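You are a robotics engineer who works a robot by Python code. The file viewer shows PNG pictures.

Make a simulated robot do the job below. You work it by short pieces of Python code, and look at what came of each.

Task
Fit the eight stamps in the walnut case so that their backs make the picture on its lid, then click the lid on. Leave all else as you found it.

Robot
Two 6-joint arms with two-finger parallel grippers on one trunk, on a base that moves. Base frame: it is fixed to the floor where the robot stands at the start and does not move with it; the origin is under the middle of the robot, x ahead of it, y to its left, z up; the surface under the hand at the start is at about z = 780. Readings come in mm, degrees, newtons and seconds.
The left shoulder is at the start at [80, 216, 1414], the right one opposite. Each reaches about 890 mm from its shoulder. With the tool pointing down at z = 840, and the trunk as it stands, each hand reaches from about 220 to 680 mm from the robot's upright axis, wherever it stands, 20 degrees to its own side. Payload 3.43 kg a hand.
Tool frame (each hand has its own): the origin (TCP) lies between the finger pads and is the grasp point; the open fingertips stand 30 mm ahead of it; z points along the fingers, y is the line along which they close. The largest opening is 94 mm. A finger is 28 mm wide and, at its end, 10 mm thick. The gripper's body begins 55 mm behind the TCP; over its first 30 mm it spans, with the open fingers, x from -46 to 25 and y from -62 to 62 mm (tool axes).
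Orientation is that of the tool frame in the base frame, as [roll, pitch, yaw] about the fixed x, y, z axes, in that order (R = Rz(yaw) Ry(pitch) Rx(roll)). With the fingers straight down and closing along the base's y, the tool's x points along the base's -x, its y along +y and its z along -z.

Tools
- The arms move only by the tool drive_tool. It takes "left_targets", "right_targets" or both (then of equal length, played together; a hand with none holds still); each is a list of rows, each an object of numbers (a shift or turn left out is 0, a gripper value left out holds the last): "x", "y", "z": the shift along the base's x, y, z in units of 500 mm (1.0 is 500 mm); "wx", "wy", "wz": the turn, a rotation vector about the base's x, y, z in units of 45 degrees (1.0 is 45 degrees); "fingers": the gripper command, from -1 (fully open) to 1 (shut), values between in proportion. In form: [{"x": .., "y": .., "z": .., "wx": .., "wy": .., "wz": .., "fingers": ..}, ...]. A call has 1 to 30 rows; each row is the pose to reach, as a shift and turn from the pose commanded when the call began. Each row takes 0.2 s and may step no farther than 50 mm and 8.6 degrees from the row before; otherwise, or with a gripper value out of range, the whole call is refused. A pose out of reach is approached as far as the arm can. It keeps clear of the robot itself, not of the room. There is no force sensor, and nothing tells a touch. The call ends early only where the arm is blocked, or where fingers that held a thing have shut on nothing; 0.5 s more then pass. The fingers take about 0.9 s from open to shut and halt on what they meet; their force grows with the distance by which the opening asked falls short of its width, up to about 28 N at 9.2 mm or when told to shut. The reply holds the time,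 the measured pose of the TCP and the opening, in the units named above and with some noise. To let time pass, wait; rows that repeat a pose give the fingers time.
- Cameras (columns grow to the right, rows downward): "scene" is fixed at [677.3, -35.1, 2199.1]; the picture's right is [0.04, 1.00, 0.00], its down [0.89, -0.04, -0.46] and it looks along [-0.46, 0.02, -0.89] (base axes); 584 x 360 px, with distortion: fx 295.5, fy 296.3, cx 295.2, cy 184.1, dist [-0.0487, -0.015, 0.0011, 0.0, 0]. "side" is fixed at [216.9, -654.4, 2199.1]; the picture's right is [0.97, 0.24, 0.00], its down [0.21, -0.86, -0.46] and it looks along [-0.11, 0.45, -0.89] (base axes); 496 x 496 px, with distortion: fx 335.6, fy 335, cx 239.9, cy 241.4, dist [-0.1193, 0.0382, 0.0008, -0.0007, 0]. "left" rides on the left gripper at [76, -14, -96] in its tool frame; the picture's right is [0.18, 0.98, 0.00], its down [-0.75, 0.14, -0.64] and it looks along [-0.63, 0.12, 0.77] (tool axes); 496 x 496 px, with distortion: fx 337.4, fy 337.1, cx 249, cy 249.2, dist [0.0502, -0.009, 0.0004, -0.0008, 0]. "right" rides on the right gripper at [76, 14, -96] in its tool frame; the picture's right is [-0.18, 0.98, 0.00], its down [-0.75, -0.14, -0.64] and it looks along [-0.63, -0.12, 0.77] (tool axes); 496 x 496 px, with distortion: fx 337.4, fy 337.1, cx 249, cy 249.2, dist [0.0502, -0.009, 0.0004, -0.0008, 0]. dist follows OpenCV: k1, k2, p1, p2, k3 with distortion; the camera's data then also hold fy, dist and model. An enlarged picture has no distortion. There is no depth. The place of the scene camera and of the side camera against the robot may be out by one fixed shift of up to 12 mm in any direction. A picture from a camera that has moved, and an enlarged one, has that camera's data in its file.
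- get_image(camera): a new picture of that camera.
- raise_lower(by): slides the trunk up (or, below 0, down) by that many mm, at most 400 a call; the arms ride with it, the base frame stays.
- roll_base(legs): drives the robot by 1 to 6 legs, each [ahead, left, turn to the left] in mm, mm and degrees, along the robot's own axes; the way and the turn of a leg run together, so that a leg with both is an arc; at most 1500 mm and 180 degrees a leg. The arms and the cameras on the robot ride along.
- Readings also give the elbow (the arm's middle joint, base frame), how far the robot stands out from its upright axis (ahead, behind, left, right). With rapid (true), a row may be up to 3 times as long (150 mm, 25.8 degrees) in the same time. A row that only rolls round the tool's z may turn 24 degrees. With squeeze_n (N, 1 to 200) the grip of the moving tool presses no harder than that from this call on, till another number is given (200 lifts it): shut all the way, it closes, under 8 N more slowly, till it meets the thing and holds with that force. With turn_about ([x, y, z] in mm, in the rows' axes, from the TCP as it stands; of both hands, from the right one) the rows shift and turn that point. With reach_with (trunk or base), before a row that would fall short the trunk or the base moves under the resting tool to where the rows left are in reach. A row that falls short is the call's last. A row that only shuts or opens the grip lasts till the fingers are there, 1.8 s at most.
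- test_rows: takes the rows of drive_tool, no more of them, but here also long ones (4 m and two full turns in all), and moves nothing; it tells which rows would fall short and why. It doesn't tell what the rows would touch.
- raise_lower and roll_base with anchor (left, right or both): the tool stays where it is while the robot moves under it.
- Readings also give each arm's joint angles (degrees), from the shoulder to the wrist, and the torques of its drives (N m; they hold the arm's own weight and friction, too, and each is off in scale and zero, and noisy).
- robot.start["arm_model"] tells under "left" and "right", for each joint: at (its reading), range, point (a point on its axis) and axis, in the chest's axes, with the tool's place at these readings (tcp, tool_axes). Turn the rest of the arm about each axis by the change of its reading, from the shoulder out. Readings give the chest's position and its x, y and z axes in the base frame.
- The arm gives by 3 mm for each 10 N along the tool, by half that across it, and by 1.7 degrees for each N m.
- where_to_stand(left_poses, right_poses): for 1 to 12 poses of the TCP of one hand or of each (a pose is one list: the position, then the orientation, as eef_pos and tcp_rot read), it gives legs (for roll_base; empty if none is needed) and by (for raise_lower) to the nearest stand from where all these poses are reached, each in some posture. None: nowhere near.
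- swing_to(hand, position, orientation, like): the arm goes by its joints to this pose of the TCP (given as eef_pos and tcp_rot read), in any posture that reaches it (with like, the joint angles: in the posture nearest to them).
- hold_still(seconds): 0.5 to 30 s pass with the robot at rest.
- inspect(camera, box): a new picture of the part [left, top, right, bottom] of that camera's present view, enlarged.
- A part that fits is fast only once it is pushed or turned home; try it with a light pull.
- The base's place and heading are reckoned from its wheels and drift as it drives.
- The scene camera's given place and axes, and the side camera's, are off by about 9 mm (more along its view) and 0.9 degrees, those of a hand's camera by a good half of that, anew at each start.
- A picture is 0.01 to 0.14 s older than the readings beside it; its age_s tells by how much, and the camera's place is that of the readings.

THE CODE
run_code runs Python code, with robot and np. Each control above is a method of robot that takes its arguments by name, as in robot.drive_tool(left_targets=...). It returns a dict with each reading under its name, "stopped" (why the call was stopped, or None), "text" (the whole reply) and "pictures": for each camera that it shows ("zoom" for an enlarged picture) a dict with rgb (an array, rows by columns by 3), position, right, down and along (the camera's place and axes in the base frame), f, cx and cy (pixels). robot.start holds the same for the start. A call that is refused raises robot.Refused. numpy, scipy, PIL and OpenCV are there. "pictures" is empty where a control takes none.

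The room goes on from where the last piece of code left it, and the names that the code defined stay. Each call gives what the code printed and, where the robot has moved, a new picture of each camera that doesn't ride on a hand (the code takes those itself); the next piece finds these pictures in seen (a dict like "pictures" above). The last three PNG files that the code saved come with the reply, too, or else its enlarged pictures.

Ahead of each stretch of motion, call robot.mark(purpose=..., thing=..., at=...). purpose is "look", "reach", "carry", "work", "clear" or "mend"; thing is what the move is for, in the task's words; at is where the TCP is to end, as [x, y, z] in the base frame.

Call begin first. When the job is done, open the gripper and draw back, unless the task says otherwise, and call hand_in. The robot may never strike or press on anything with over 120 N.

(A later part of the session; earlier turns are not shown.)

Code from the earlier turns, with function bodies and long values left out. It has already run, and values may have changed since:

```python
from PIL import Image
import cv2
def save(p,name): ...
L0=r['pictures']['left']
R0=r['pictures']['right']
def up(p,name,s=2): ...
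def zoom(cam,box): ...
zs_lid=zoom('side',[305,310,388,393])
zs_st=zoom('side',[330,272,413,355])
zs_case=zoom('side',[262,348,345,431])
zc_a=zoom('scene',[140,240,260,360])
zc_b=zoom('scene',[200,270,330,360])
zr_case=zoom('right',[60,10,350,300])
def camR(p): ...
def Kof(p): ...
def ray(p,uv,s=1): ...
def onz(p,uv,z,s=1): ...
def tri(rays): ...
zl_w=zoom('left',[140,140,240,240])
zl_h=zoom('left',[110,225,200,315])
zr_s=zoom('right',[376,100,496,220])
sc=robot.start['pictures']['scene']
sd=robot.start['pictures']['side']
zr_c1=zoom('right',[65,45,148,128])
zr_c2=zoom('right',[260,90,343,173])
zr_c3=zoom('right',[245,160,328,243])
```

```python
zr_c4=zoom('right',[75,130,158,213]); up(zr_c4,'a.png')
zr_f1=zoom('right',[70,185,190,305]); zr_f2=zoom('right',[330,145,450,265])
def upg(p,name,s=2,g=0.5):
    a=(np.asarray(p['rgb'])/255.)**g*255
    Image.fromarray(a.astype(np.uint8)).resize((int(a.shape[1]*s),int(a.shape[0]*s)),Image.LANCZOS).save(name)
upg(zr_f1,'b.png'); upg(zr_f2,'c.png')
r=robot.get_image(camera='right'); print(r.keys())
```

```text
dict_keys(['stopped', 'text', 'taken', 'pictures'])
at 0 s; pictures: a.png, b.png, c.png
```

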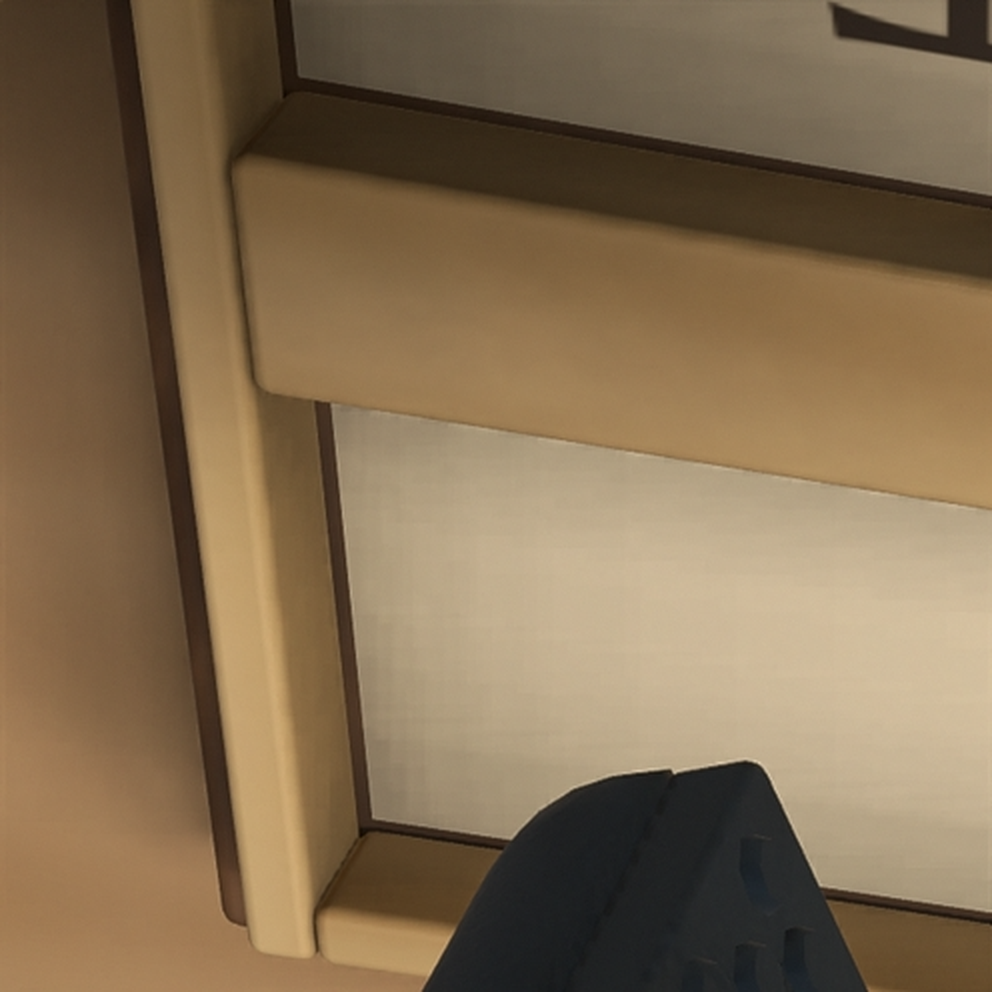

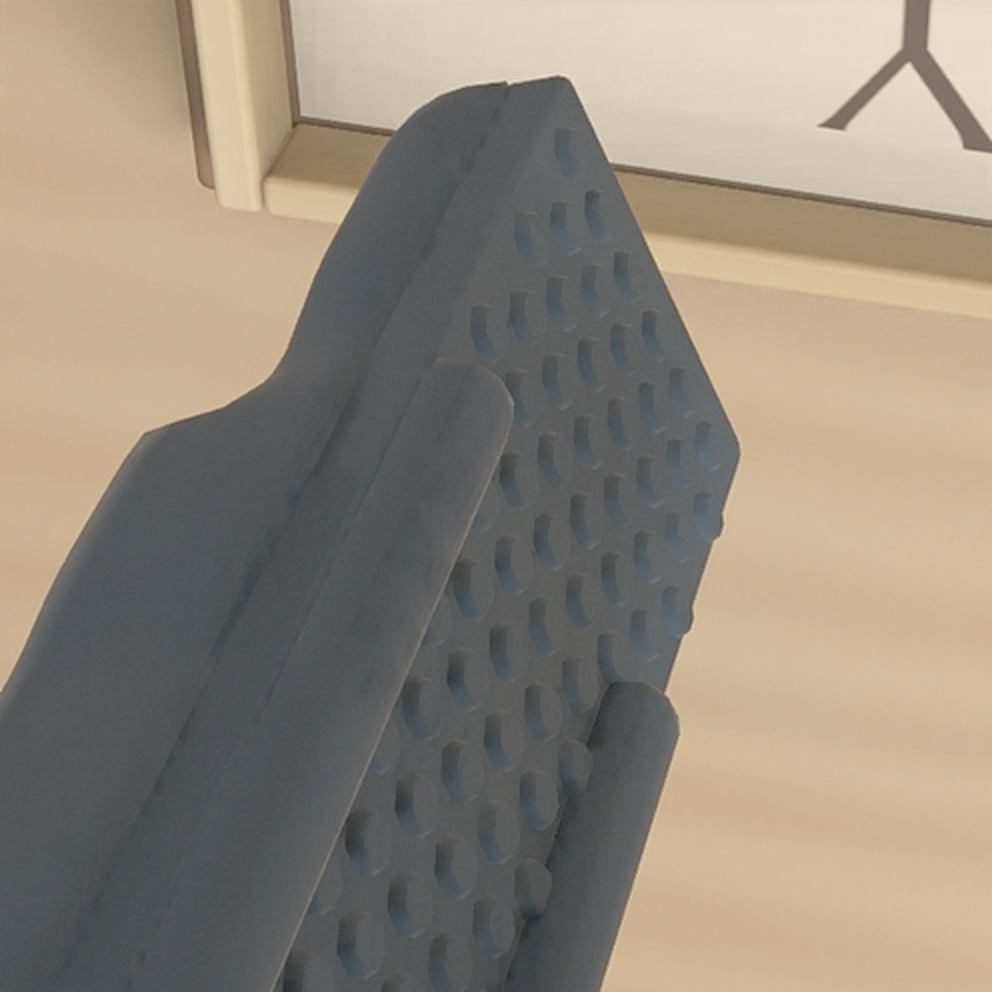

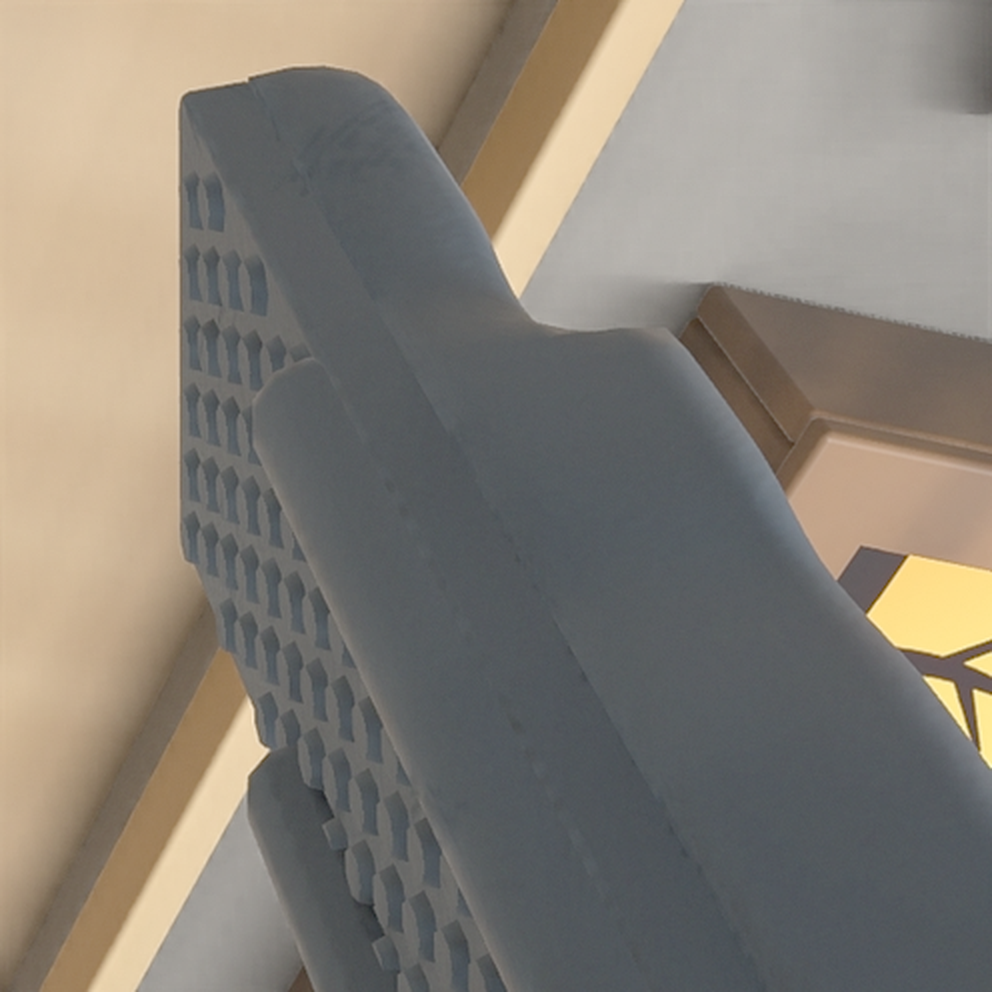

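```python
def height(p,lo,hi,z0,s=2):
    X=onz(p,lo,z0,s); o,d=ray(p,hi,s)
    P,e=tri([(X,np.array([0,0,1.])),(o,d)]); return X,round(P[2],1),e
print('base',height(zr_c1,(180,114),(100,165),780),height(zr_c2,(882,192),(921,258),780))
print('wall',height(zr_c1,(235,310),(154,362),790),height(zr_c2,(785,339),(821,408),790),height(zr_c3,(692,150),(709,228),790),height(zr_c4,(285,91),(230,155),790))
print('stamp',height(zr_s,(676,186),(790,278),783),height(zl_h,(452,180),(390,364),783),height(zl_w,(634,159),(606,284),783))
P={n:onz(p,uv,802,2) for n,(p,uv) in dict(o1=(zr_c1,(154,362)),o2=(zr_c2,(821,408)),o3=(zr_c3,(546,936)),o4=(zr_c4,(250,952)),
  i1=(zr_c1,(256,468)),i2=(zr_c2,(724,469)),i3=(zr_c3,(497,884)),i4=(zr_c4,(314,906)),
  d1=(zr_c4,(230,155)),d2=(zr_c3,(709,228)),d3=(zr_c3,(646,430)),d4=(zr_c4,(256,391))).items()}
for k,v in P.items(): print(k,v)
for a,b in [('o1','o2'),('o4','o3'),('o1','o4'),('o2','o3'),('i1','i2'),('d1','d2'),('i4','i3'),('i1','d1'),('d1','d4'),('d4','i4'),('i2','d2'),('d2','d3'),('d3','i3')]:
    d=P[b]-P[a]; print(a,b,round(np.linalg.norm(d),1),round(np.degrees(np.arctan2(d[1],d[0])),1))
W=[onz(zl_w,uv,806,2) for uv in [(135,436),(608,282),(833,760),(397,888)]]
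print(W,[np.linalg.norm(W[i]-W[i-1]) for i in range(4)])
for n,c in dict(witch=[(183,187),(289,161),(329,253),(222,281)],houses=[(512,269),(588,346),(497,427),(420,346)],moon2=[(785,220),(858,283),(796,347),(721,283)],broom=[(723,350),(787,390),(739,474),(675,433)],moon1=[(373,487),(476,478),(516,624),(412,633)],tree=[(667,523),(763,568),(735,664),(637,617)],fence=[(634,741),(737,796),(700,900),(596,841)]).items():
    Q=[onz(zs_st,uv,806,2) for uv in c]; print(n,np.mean(Q,0),[round(np.linalg.norm(Q[(i+1)%4]-Q[i]),1) for i in range(4)],[round(np.degrees(np.arctan2(*(Q[(i+1)%4]-Q[i])[1::-1])),1) for i in range(4)])
for n,c in dict(h2=[(93,257),(181,274),(171,383),(82,364)],lid=[(370,199),(824,518),(664,801),(203,462)],pic=[(383,237),(785,519),(659,755),(247,456)]).items():
    Q=[onz(zs_lid,uv,806 if n=='h2' else 815,2) for uv in c]; print(n,np.mean(Q,0),[round(np.linalg.norm(Q[(i+1)%4]-Q[i]),1) for i in range(4)],[round(np.degrees(np.arctan2(*(Q[(i+1)%4]-Q[i])[1::-1])),1) for i in range(4)])
T0=np.array(robot.start['right_eef_pos']);
for p,uv in [(zr_f1,(568,76)),(zr_f1,(741,448)),(zr_f2,(181,93)),(zr_f2,(183,540))]: print(onz(p,uv,T0[2]-30,2)-T0)
```

```text
base (array([ 361.22, -593.34,  780.  ]), np.float64(792.2), [0.1, 0.1]) (array([ 426.76, -423.  ,  780.  ]), np.float64(792.5), [0.0, 0.0])
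wall (array([ 369.87, -590.53,  790.  ]), np.float64(801.9), [0.0, 0.0]) (array([ 431.11, -430.97,  790.  ]), np.float64(802.1), [0.0, 0.0]) (array([ 471.86, -451.2 ,  790.  ]), np.float64(801.1), [0.1, 0.1]) (array([ 413.7 , -602.93,  790.  ]), np.float64(800.2), [0.0, 0.0])
stamp (array([ 455.98, -331.99,  783.  ]), np.float64(804.7), [0.1, 0.1]) (array([663.19, -97.62, 783.  ]), np.float64(806.8), [0.1, 0.1]) (array([568.74, -57.37, 783.  ]), np.float64(804.4), [0.1, 0.1])
o1 [ 369.78 -590.49  802.  ]
o2 [ 431.09 -430.89  802.  ]
o3 [ 529.49 -468.69  802.  ]
o4 [ 468.12 -628.33  802.  ]
i1 [ 375.77 -587.63  802.  ]
i2 [ 433.73 -436.79  802.  ]
i3 [ 523.81 -471.8   802.  ]
i4 [ 465.36 -622.06  802.  ]
d1 [ 413.14 -601.97  802.  ]
d2 [ 471.37 -451.48  802.  ]
d3 [ 486.2  -457.06  802.  ]
d4 [ 428.11 -607.76  802.  ]
o1 o2 171.0 69.0
o4 o3 171.0 69.0
o1 o4 105.4 -21.0
o2 o3 105.4 -21.0
i1 i2 161.6 69.0
d1 d2 161.4 68.8
i4 i3 161.2 68.7
i1 d1 40.0 -21.0
d1 d4 16.0 -21.1
d4 i4 39.9 -21.0
i2 d2 40.4 -21.3
d2 d3 15.8 -20.6
d3 i3 40.4 -21.4
[array([587.1 , -91.09, 806.  ]), array([567.75, -57.04, 806.  ]), array([606.69, -34.91, 806.  ]), array([626.34, -69.11, 806.  ])] [np.float64(44.98225932920593), np.float64(39.155917704652865), np.float64(44.79112829872824), np.float64(39.443616015733014)]
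witch [584.08 -73.85 806.  ] [np.float64(45.0), np.float64(39.2), np.float64(45.2), np.float64(39.7)] [np.float64(27.8), np.float64(-62.0), np.float64(-151.6), np.float64(117.8)]
houses [ 682.09 -102.45  806.  ] [np.float64(39.0), np.float64(52.1), np.float64(39.9), np.float64(51.8)] [np.float64(-38.8), np.float64(-128.4), np.float64(140.6), np.float64(50.6)]
moon2 [789.   -49.82 806.  ] [np.float64(34.4), np.float64(39.5), np.float64(34.9), np.float64(40.1)] [np.float64(-34.6), np.float64(-125.5), np.float64(146.3), np.float64(53.8)]
broom [ 768.2  -107.67  806.  ] [np.float64(26.5), np.float64(41.6), np.float64(26.4), np.float64(41.4)] [np.float64(-22.9), np.float64(-114.1), np.float64(156.8), np.float64(66.0)]
moon1 [ 664.68 -190.    806.  ] [np.float64(40.0), np.float64(55.5), np.float64(39.7), np.float64(55.4)] [np.float64(18.8), np.float64(-71.2), np.float64(-161.3), np.float64(109.2)]
tree [ 759.13 -181.41  806.  ] [np.float64(36.8), np.float64(40.2), np.float64(37.3), np.float64(40.0)] [np.float64(-13.8), np.float64(-103.2), np.float64(166.0), np.float64(76.2)]
fence [ 749.95 -268.65  806.  ] [np.float64(39.1), np.float64(42.4), np.float64(39.4), np.float64(41.5)] [np.float64(-16.5), np.float64(-106.3), np.float64(162.2), np.float64(73.2)]
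h2 [ 457.71 -316.17  806.  ] [np.float64(32.4), np.float64(39.8), np.float64(32.4), np.float64(39.2)] [np.float64(2.8), np.float64(-87.8), np.float64(-178.1), np.float64(92.2)]
lid [ 595.92 -345.14  815.  ] [np.float64(184.4), np.float64(118.0), np.float64(183.8), np.float64(118.1)] [np.float64(-23.8), np.float64(-114.2), np.float64(156.3), np.float64(66.0)]
pic [ 597.16 -344.18  815.  ] [np.float64(162.8), np.float64(97.2), np.float64(164.0), np.float64(97.5)] [np.float64(-23.6), np.float64(-112.9), np.float64(156.5), np.float64(66.4)]
[-10.82 -43.66 -30.  ]
[ 13.92 -43.44 -30.  ]
[-11.53  44.02 -30.  ]
[ 14.09  44.24 -30.  ]
at 0 s; pictures: none, as the robot has not moved
```

```python
def wrap(a): return (a+180)%360-180
def pose(x,y,z,psi): return [x,y,z,180,0,wrap(180+psi)]
poses=[pose(789,-50,822,-35),pose(789,-50,900,-35),pose(750,-269,822,-107),pose(768,-108,822,-23),pose(682,-102,822,-129),pose(458,-316,822,2),pose(584,-74,822,28),pose(450,-605,830,69),pose(400,-580,830,-111),pose(596,-345,840,-24)]
r=robot.where_to_stand(right_poses=poses); print(r['text'])
z=zoom('scene',[200,180,400,303]); up(z,'a.png')
z2=zoom('side',[160,200,340,380]); up(z2,'b.png')
for uv in [(292,266),(251,245),(335,245)]:
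    print([onz(sc,uv,h) for h in (100,300)])
```

```text
legs: [[150.0, 75.0, 0.0], [0.0, 0.0, 15.0]]
by: -100.0
[array([239.78, -38.17, 100.  ]), array([281.46, -37.87, 300.  ])]
[array([  77.13, -328.97,  100.  ]), array([ 134.31, -300.97,  300.  ])]
[array([104.06, 278.87, 100.  ]), array([158.68, 248.96, 300.  ])]
at 0 s; pictures: scene, side, a.png, b.png
```

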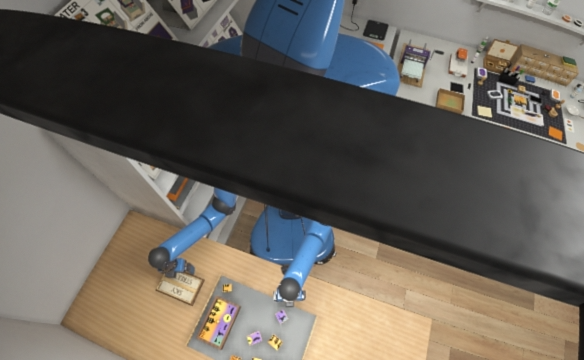

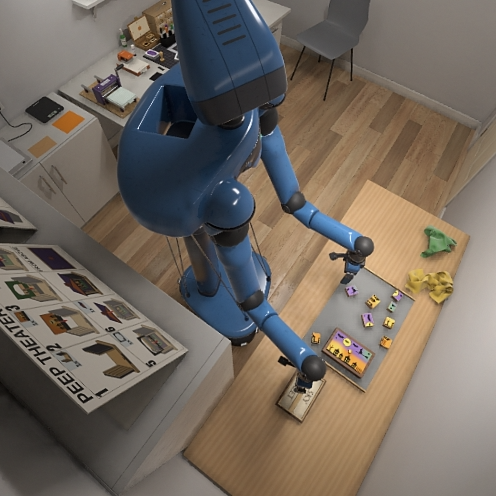

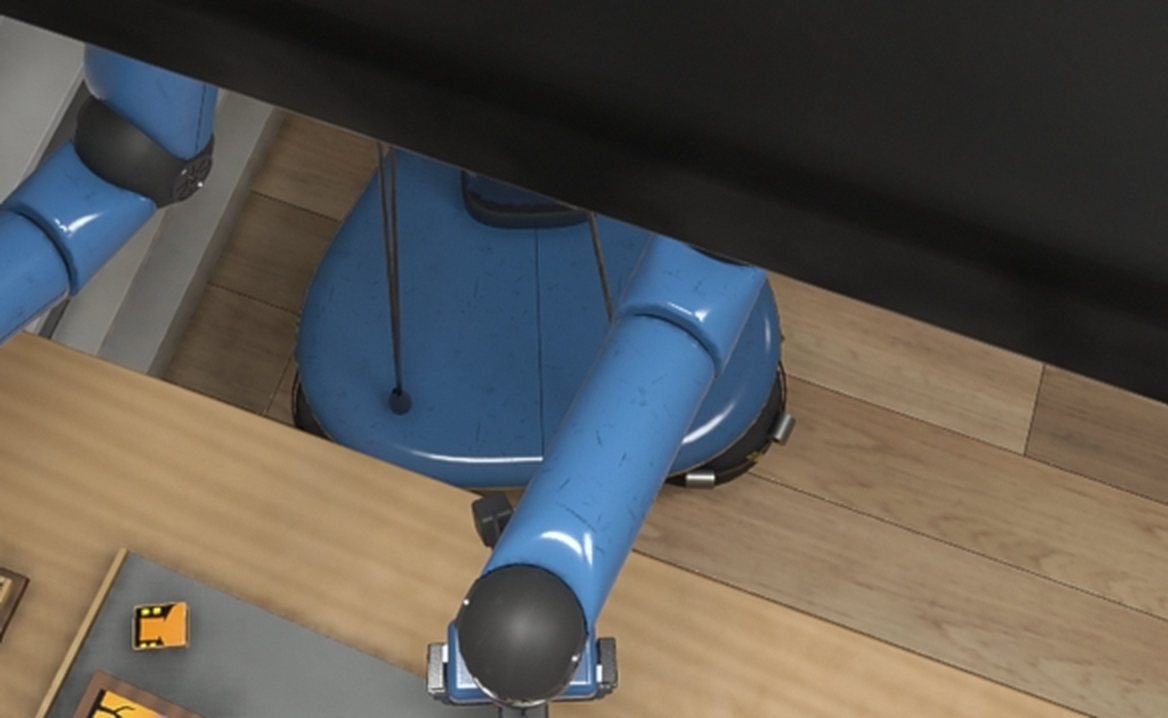

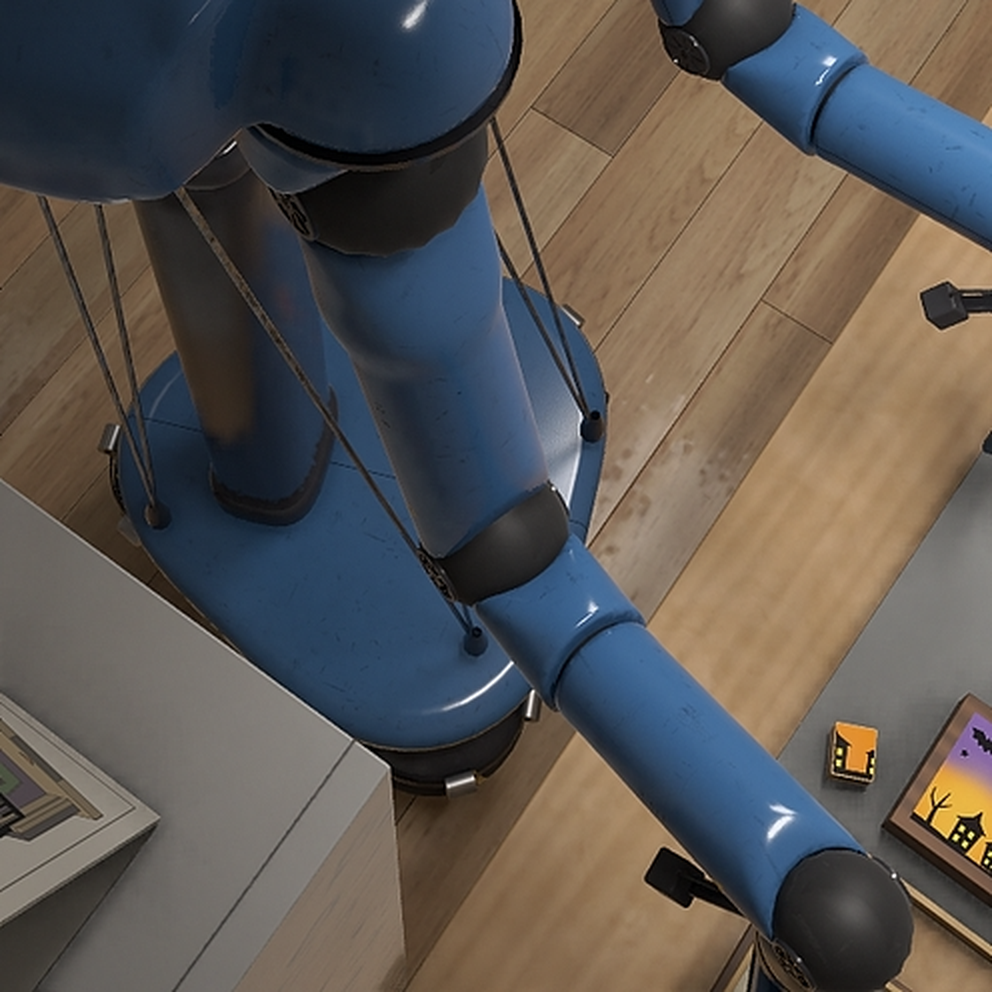

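```python
Q=[onz(zs_case,uv,804,2) for uv in [(727,389),(477,855),(198,645)]]; print(Q,np.linalg.norm(Q[0]-Q[1]),np.linalg.norm(Q[2]-Q[1]))
Q=[onz(zs_case,uv,792,2) for uv in [(745,390),(474,886),(166,650)]]; print(Q,np.linalg.norm(Q[0]-Q[1]),np.linalg.norm(Q[2]-Q[1]))
U=np.array([np.cos(np.radians(-21)),np.sin(np.radians(-21)),0]);V=np.array([-U[1],U[0],0])
for uv in [(275,108),(160,375)]:
    X=onz(z,uv,0,2); print('cab',X,X@U,X@V)
print('anchor',tri([ray(z,(400,403),2),ray(z2,(474,643),2)]))
for uv in [(533,706),(460,785),(515,750)]:
    X=onz(z2,uv,60,2); print('wheel',X,X@U,np.hypot(*X[:2]))
for i in range(4):
    p=robot.get_image(camera='right')['pictures']['right']; print(p['position'],p['along']*100,p['right']*100)
zl_f1=zoom('left',[60,145,180,265]); zl_f2=zoom('left',[320,185,440,305]); upg(zl_f1,'a.png'); upg(zl_f2,'b.png')
```

```text
[array([ 518.37, -476.7 ,  804.  ]), array([ 455.04, -639.74,  804.  ]), array([ 352.99, -600.32,  804.  ])] 174.9045903086087 109.39856100236997
[array([ 527.2 , -473.98,  792.  ]), array([ 457.51, -648.87,  792.  ]), array([ 343.76, -604.  ,  792.  ])] 188.2640867133233 122.27296308949096
cab [-340.52 -388.52    0.  ] -178.67181629448524 -484.7434614296762
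cab [  38.98 -527.61    0.  ] 225.47259982548943 -478.59849078602895
anchor (array([ 149.87, -181.45,  275.75]), [16.2, 16.2])
wheel [ 212.09 -173.53   60.  ] 260.18875366377927 274.0343486106565
wheel [ 149.78 -281.67   60.  ] 240.7705594055351 319.01599414093715
wheel [ 202.68 -227.99   60.  ] 270.91810344735853 305.0508154876581
[ 334.5 -470.7 1045.8] [ 63.11 -11.92 -76.65] [18.51 98.27 -0.04]
[ 334.5 -470.7 1045.8] [ 63.11 -11.92 -76.65] [18.51 98.27 -0.04]
[ 334.5 -470.7 1045.8] [ 63.11 -11.92 -76.65] [18.51 98.27 -0.04]
[ 334.5 -470.7 1045.8] [ 63.11 -11.92 -76.65] [18.51 98.27 -0.04]
at 0 s; pictures: a.png, b.png
```

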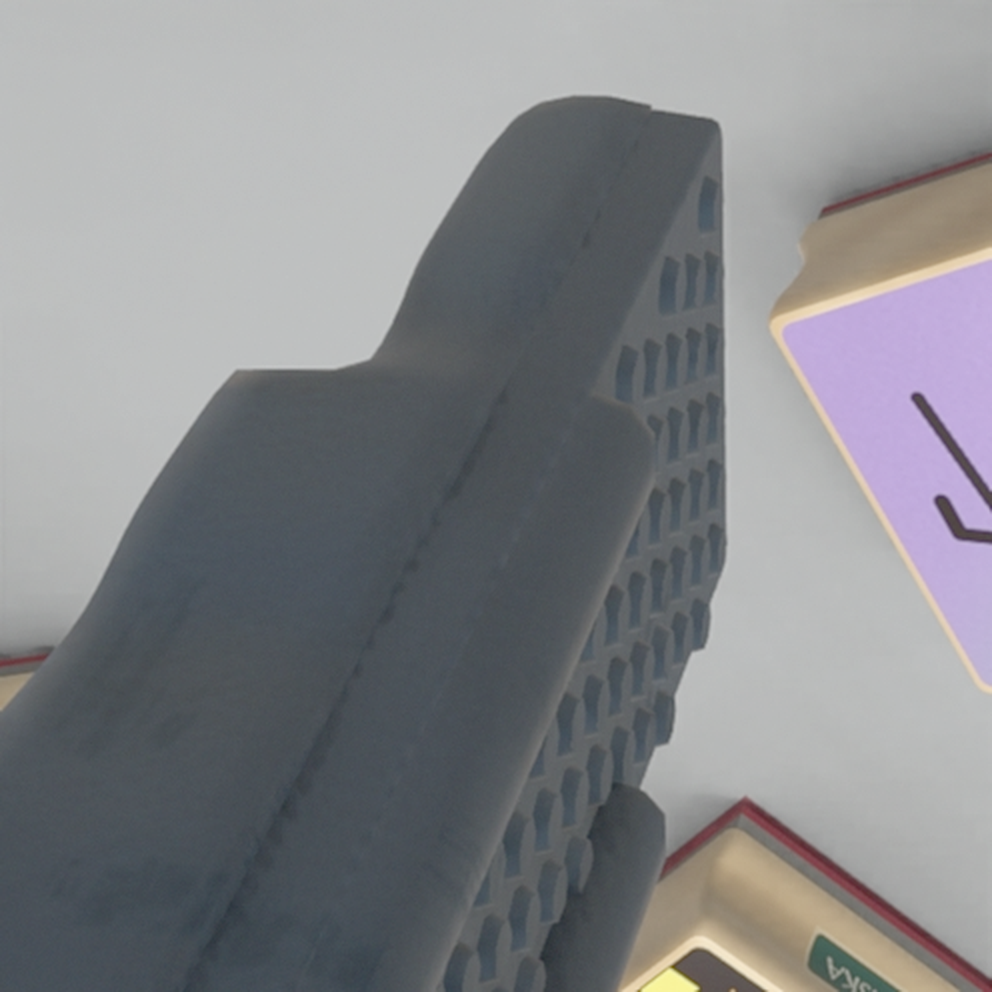

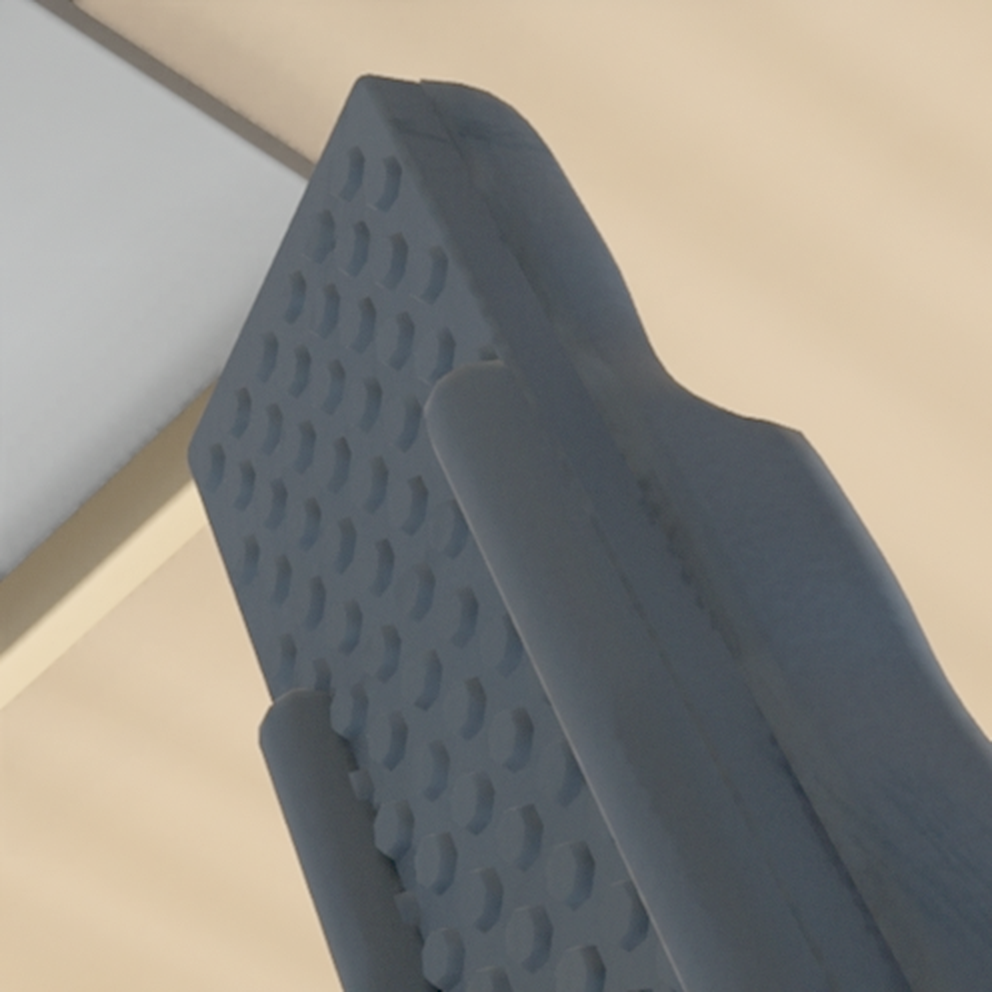

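```python
T0=np.array(robot.start['left_eef_pos']);
for p,uv in [(zl_f1,(720,120)),(zl_f1,(724,565)),(zl_f2,(361,74)),(zl_f2,(187,456))]: print(onz(p,uv,T0[2]-30,2)-T0)
print(robot.start['right_joint angles'],robot.start['right_eef_pos'],robot.start['right_tcp_rot'])
print(repr(R0['position']),[repr(float(x)) for x in R0['along']],[repr(float(x)) for x in zr_f1['position']])
try:
    r=robot.test_rows(right_targets=[dict(x=0.2,y=0.5,z=-0.1)]); print(r)
except Exception as e: print(e)
print([m for m in dir(robot) if not m.startswith('_')])
```

```text
[-11.73 -42.77 -30.  ]
[ 14.02 -42.61 -30.  ]
[-12.84  46.28 -30.  ]
[ 12.51  46.45 -30.  ]
[39.3, 13.1, 0.0, 99.1, 0.0, -112.2, -39.3] [409.6, -486.3, 951.0] [-180.0, 0.1, -179.9]
array([ 334.5, -470.7, 1045.8]) ['0.6311', '-0.1192', '-0.7665'] ['334.5', '-470.7', '1045.8']
{'stopped': None, 'text': 'every row is in reach', 'every row is in reach': '', 'pictures': {}}
['Refused', 'start']
at 0 s; pictures: scene, side
```

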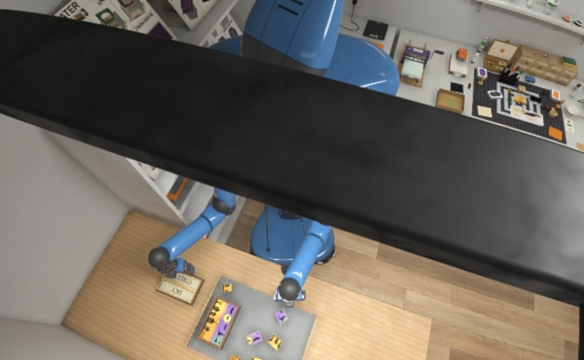

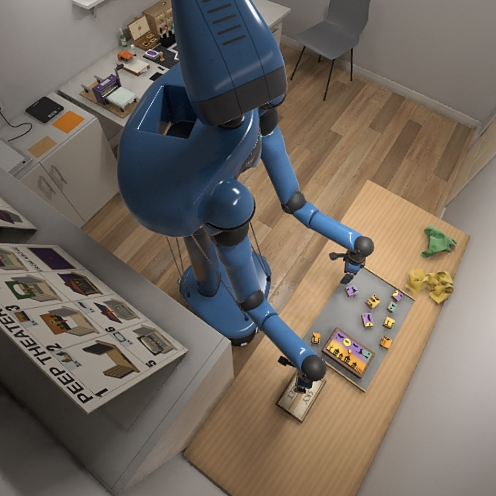

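```python
# keep sharp tiles of the start view (no motion)
def tiles(cam,boxes): return [zoom(cam,b) for b in boxes]
V_start=tiles('right',[[60,40,210,190],[190,80,340,230],[80,130,230,280],[346,40,496,190]])
robot.mark(purpose='reach',thing='stamp with the bat and the left half of the moon',at=[628,-199,950])
r=robot.roll_base(legs=[[52,37,27]]); print(r['text']); last=r
p=robot.get_image(camera='right')['pictures']['right']; up(p,'a.png'); R1=p
print({k:v for k,v in p.items() if k!='rgb'})
```

```text
time: 1.9
left_eef_pos: [529.9, 248.8, 937.3]
left_tcp_rot: [179.9, -0.2, -154.4]
left_grip_width: 94.1
left_joint angles: [-28.7, 25.9, 0.0, 77.7, 0.0, -103.6, 28.7]
left_joint torques: [-0.68, 16.16, 0.01, 7.37, -0.02, 0.25, 0.14]
left_elbow: [213.0, 266.3, 1105.3]
right_eef_pos: [622.3, -214.0, 950.6]
right_tcp_rot: [179.9, 0.0, -154.3]
right_grip_width: 94.1
right_joint angles: [39.3, 13.1, 0.0, 99.1, 0.0, -112.2, -39.3]
right_joint torques: [0.02, 13.05, 0.72, 8.81, -0.01, -0.1, -0.21]
right_elbow: [324.5, -141.2, 1068.4]
trunk travel left (down, up): [-746.0, 94.0]
robot x, y, heading: [43.8, 50.2, 25.7]
stands out: [577.0, 401.0, 372.0, 549.0]
chest position: [43.8, 45.6, 1413.5]
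chest axes: [[0.9009, 0.434, 0.0006], [-0.434, 0.9009, 0.0013], [0.0, -0.0014, 1.0]]
{'position': array([ 548.3, -234.8, 1045.6]), 'right': array([-0.26,  0.97,  0.  ]), 'down': array([0.74, 0.2 , 0.64]), 'along': array([ 0.62,  0.17, -0.77]), 'f': 337.4, 'cx': 249.0, 'cy': 249.2, 'fy': 337.1, 'dist': array([ 0.05, -0.01,  0.  , -0.  ,  0.  ]), 'model': 'radial', 'age_s': 0.034}
at 2 s; pictures: scene, side, a.png
```

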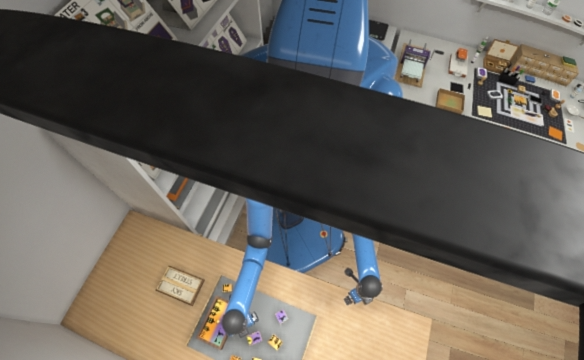

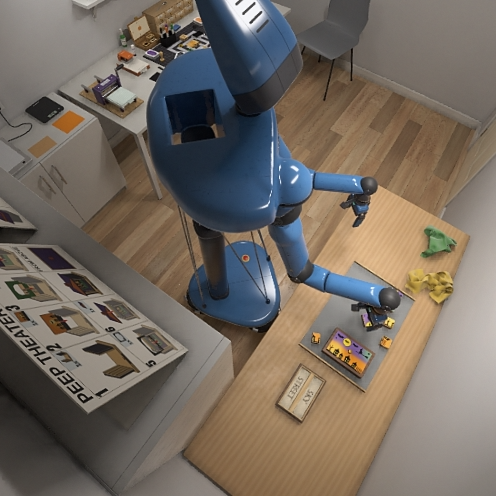

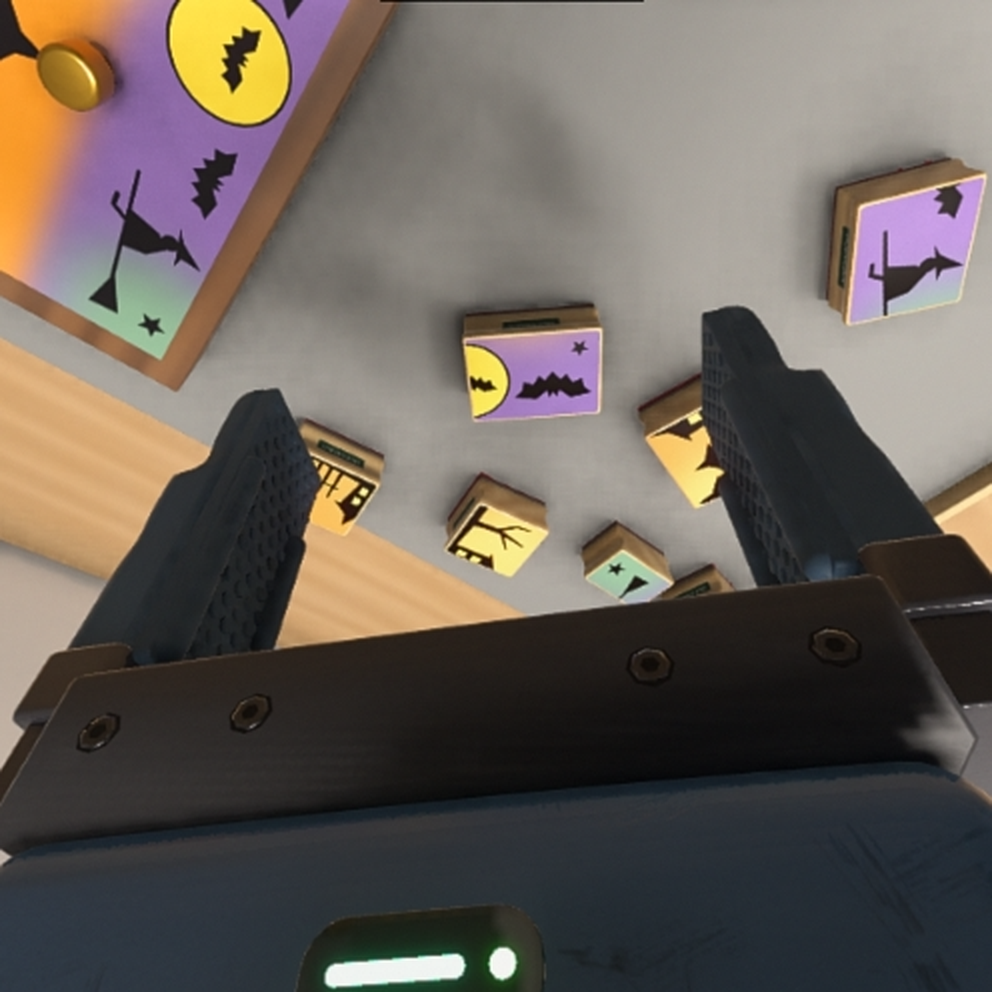

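```python
import time
VIEWS={}
def view(name,cam='right',S=4,x0=0,x1=496,y0=0,y1=340):
    w=int(round(496/S))+4
    nx=int(np.ceil((x1-x0-w)/(w-10)))+1; ny=int(np.ceil((y1-y0-w)/(w-10)))+1
    F=337.4*S; W=496*S; H=350*S; CX=249*S; CY=249*S
    acc=np.zeros((H,W,3),np.float32); wt=np.zeros((H,W),np.float32); ps=[]
    for y in np.linspace(y0,y1-w,ny):
        for x in np.linspace(x0,x1-w,nx):
            p=zoom(cam,[int(x),int(y),int(x)+w,int(y)+w]); ps.append(p)
            k=F/p['f']; A=np.array([[k,0,CX-k*p['cx']],[0,k,CY-k*p['cy']]])
            h_,w_=p['rgb'].shape[:2]
            yy,xx=np.mgrid[:h_,:w_]; m=(np.minimum(np.minimum(xx,w_-1-xx),np.minimum(yy,h_-1-yy)).clip(0,30)).astype(np.float32)
            mm=cv2.warpAffine(m,A,(W,H)); acc+=cv2.warpAffine(p['rgb'].astype(np.float32),A,(W,H),flags=cv2.INTER_CUBIC,borderMode=cv2.BORDER_REPLICATE)*mm[...,None]; wt+=mm
    img=(acc/np.maximum(wt,1e-6)[...,None]).clip(0,255).astype(np.uint8)
    v=dict(rgb=img,f=F,cx=CX,cy=CY,name=name)
    for k in ('position','right','down','along'): v[k]=np.mean([p[k] for p in ps],0)
    v['spread']=np.ptp([p['position'] for p in ps],axis=0)
    VIEWS[name]=v; return v
t=time.time(); v=view('v1'); print(time.time()-t,v['position'],v['spread']); save(v,'a.png')
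cur=np.array(last['right_eef_pos']); psi=25.7
for n,(x,y,zz,ps) in dict(moon2=(795,-50,826,-35),moon2h=(795,-50,880,-35),fence=(756,-269,826,-107),broom=(774,-108,826,-23),houses=(688,-102,826,-129),h2=(462,-316,826,2),h2h=(462,-316,880,2),witch=(590,-74,885,28),cb=(455,-600,830,69),cf=(405,-575,830,-111),lid=(600,-345,890,-24)).items():
    r=robot.test_rows(right_targets=[dict(x=(x-cur[0])/500,y=(y-cur[1])/500,z=(zz-cur[2])/500,wz=(ps-psi)/45)]); print(n,r['text'])
```

```text
9.344037532806396 [ 548.3 -234.8 1045.6] [0. 0. 0.]
moon2 right hand would fall short: row 1 (row 1: the arm is stretched; short by 25.0 mm and 5.0 degrees; the last pose is in reach with the trunk moved by -150.0 mm; with reach_with the robot looks for a place from which the rows are in reach)
moon2h every row is in reach
fence every row is in reach
broom every row is in reach
houses every row is in reach
h2 every row is in reach
h2h every row is in reach
witch every row is in reach
cb every row is in reach
cf every row is in reach
lid every row is in reach
at 2 s; pictures: scene, side, a.png
```

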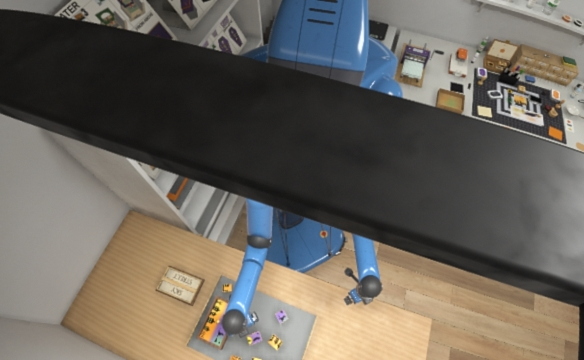

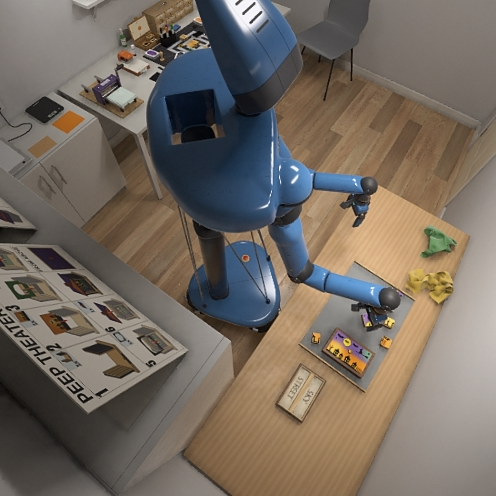

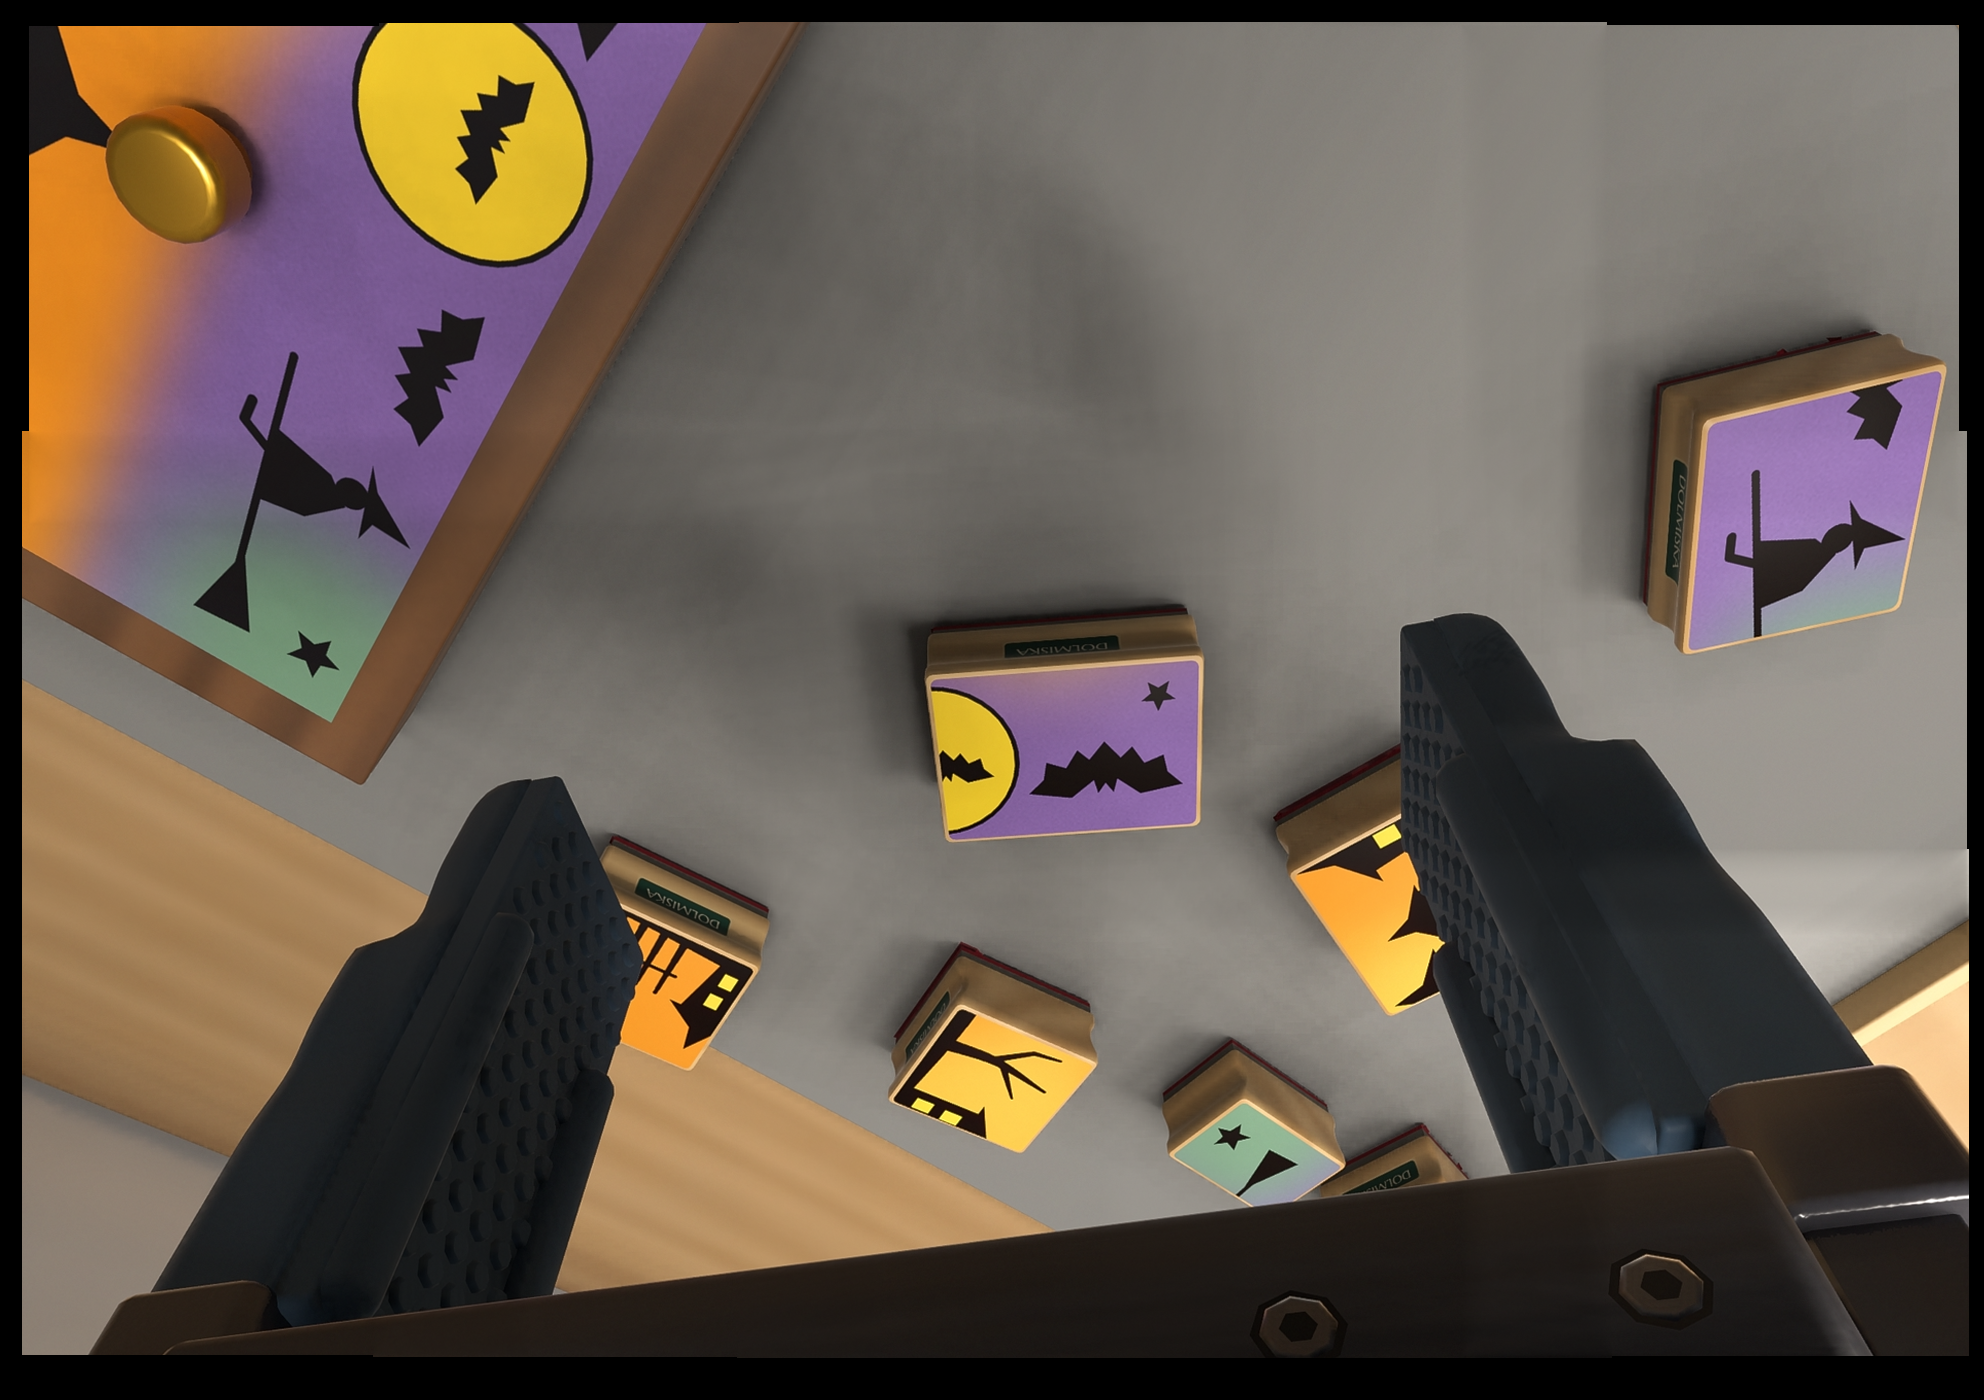

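```python
robot.mark(purpose='reach',thing='stamp with the bat and the left half of the moon',at=[622,-214,890])
r=robot.raise_lower(by=-60); print(r['text']); last=r
v=view('v2'); print(v['position'],v['along']*100,v['spread']); save(v,'a.png')
```

```text
time: 3.2
left_eef_pos: [531.8, 250.2, 876.7]
left_tcp_rot: [180.0, -0.2, -154.4]
left_grip_width: 94.1
left_joint angles: [-28.6, 26.0, 0.0, 77.7, 0.0, -103.6, 28.6]
left_joint torques: [-0.16, 15.92, 0.32, 7.45, 0.16, 0.29, 0.08]
left_elbow: [211.9, 265.9, 1043.2]
right_eef_pos: [622.7, -211.4, 890.8]
right_tcp_rot: [-180.0, 0.0, -154.3]
right_grip_width: 94.1
right_joint angles: [39.3, 13.1, 0.0, 99.3, 0.0, -112.3, -39.3]
right_joint torques: [0.01, 12.98, 0.7, 8.34, -0.13, -0.05, -0.2]
right_elbow: [322.9, -139.7, 1007.6]
trunk travel left (down, up): [-686.0, 154.0]
robot x, y, heading: [43.8, 50.5, 25.7]
stands out: [579.0, 401.0, 372.0, 547.0]
chest position: [43.2, 46.8, 1353.7]
chest axes: [[0.9011, 0.4336, 0.0], [-0.4336, 0.9011, 0.0001], [0.0001, -0.0001, 1.0]]
[ 548.3 -231.7  986. ] [ 62.03  16.82 -76.6 ] [0. 0. 0.]
at 3 s; pictures: scene, side, a.png
```

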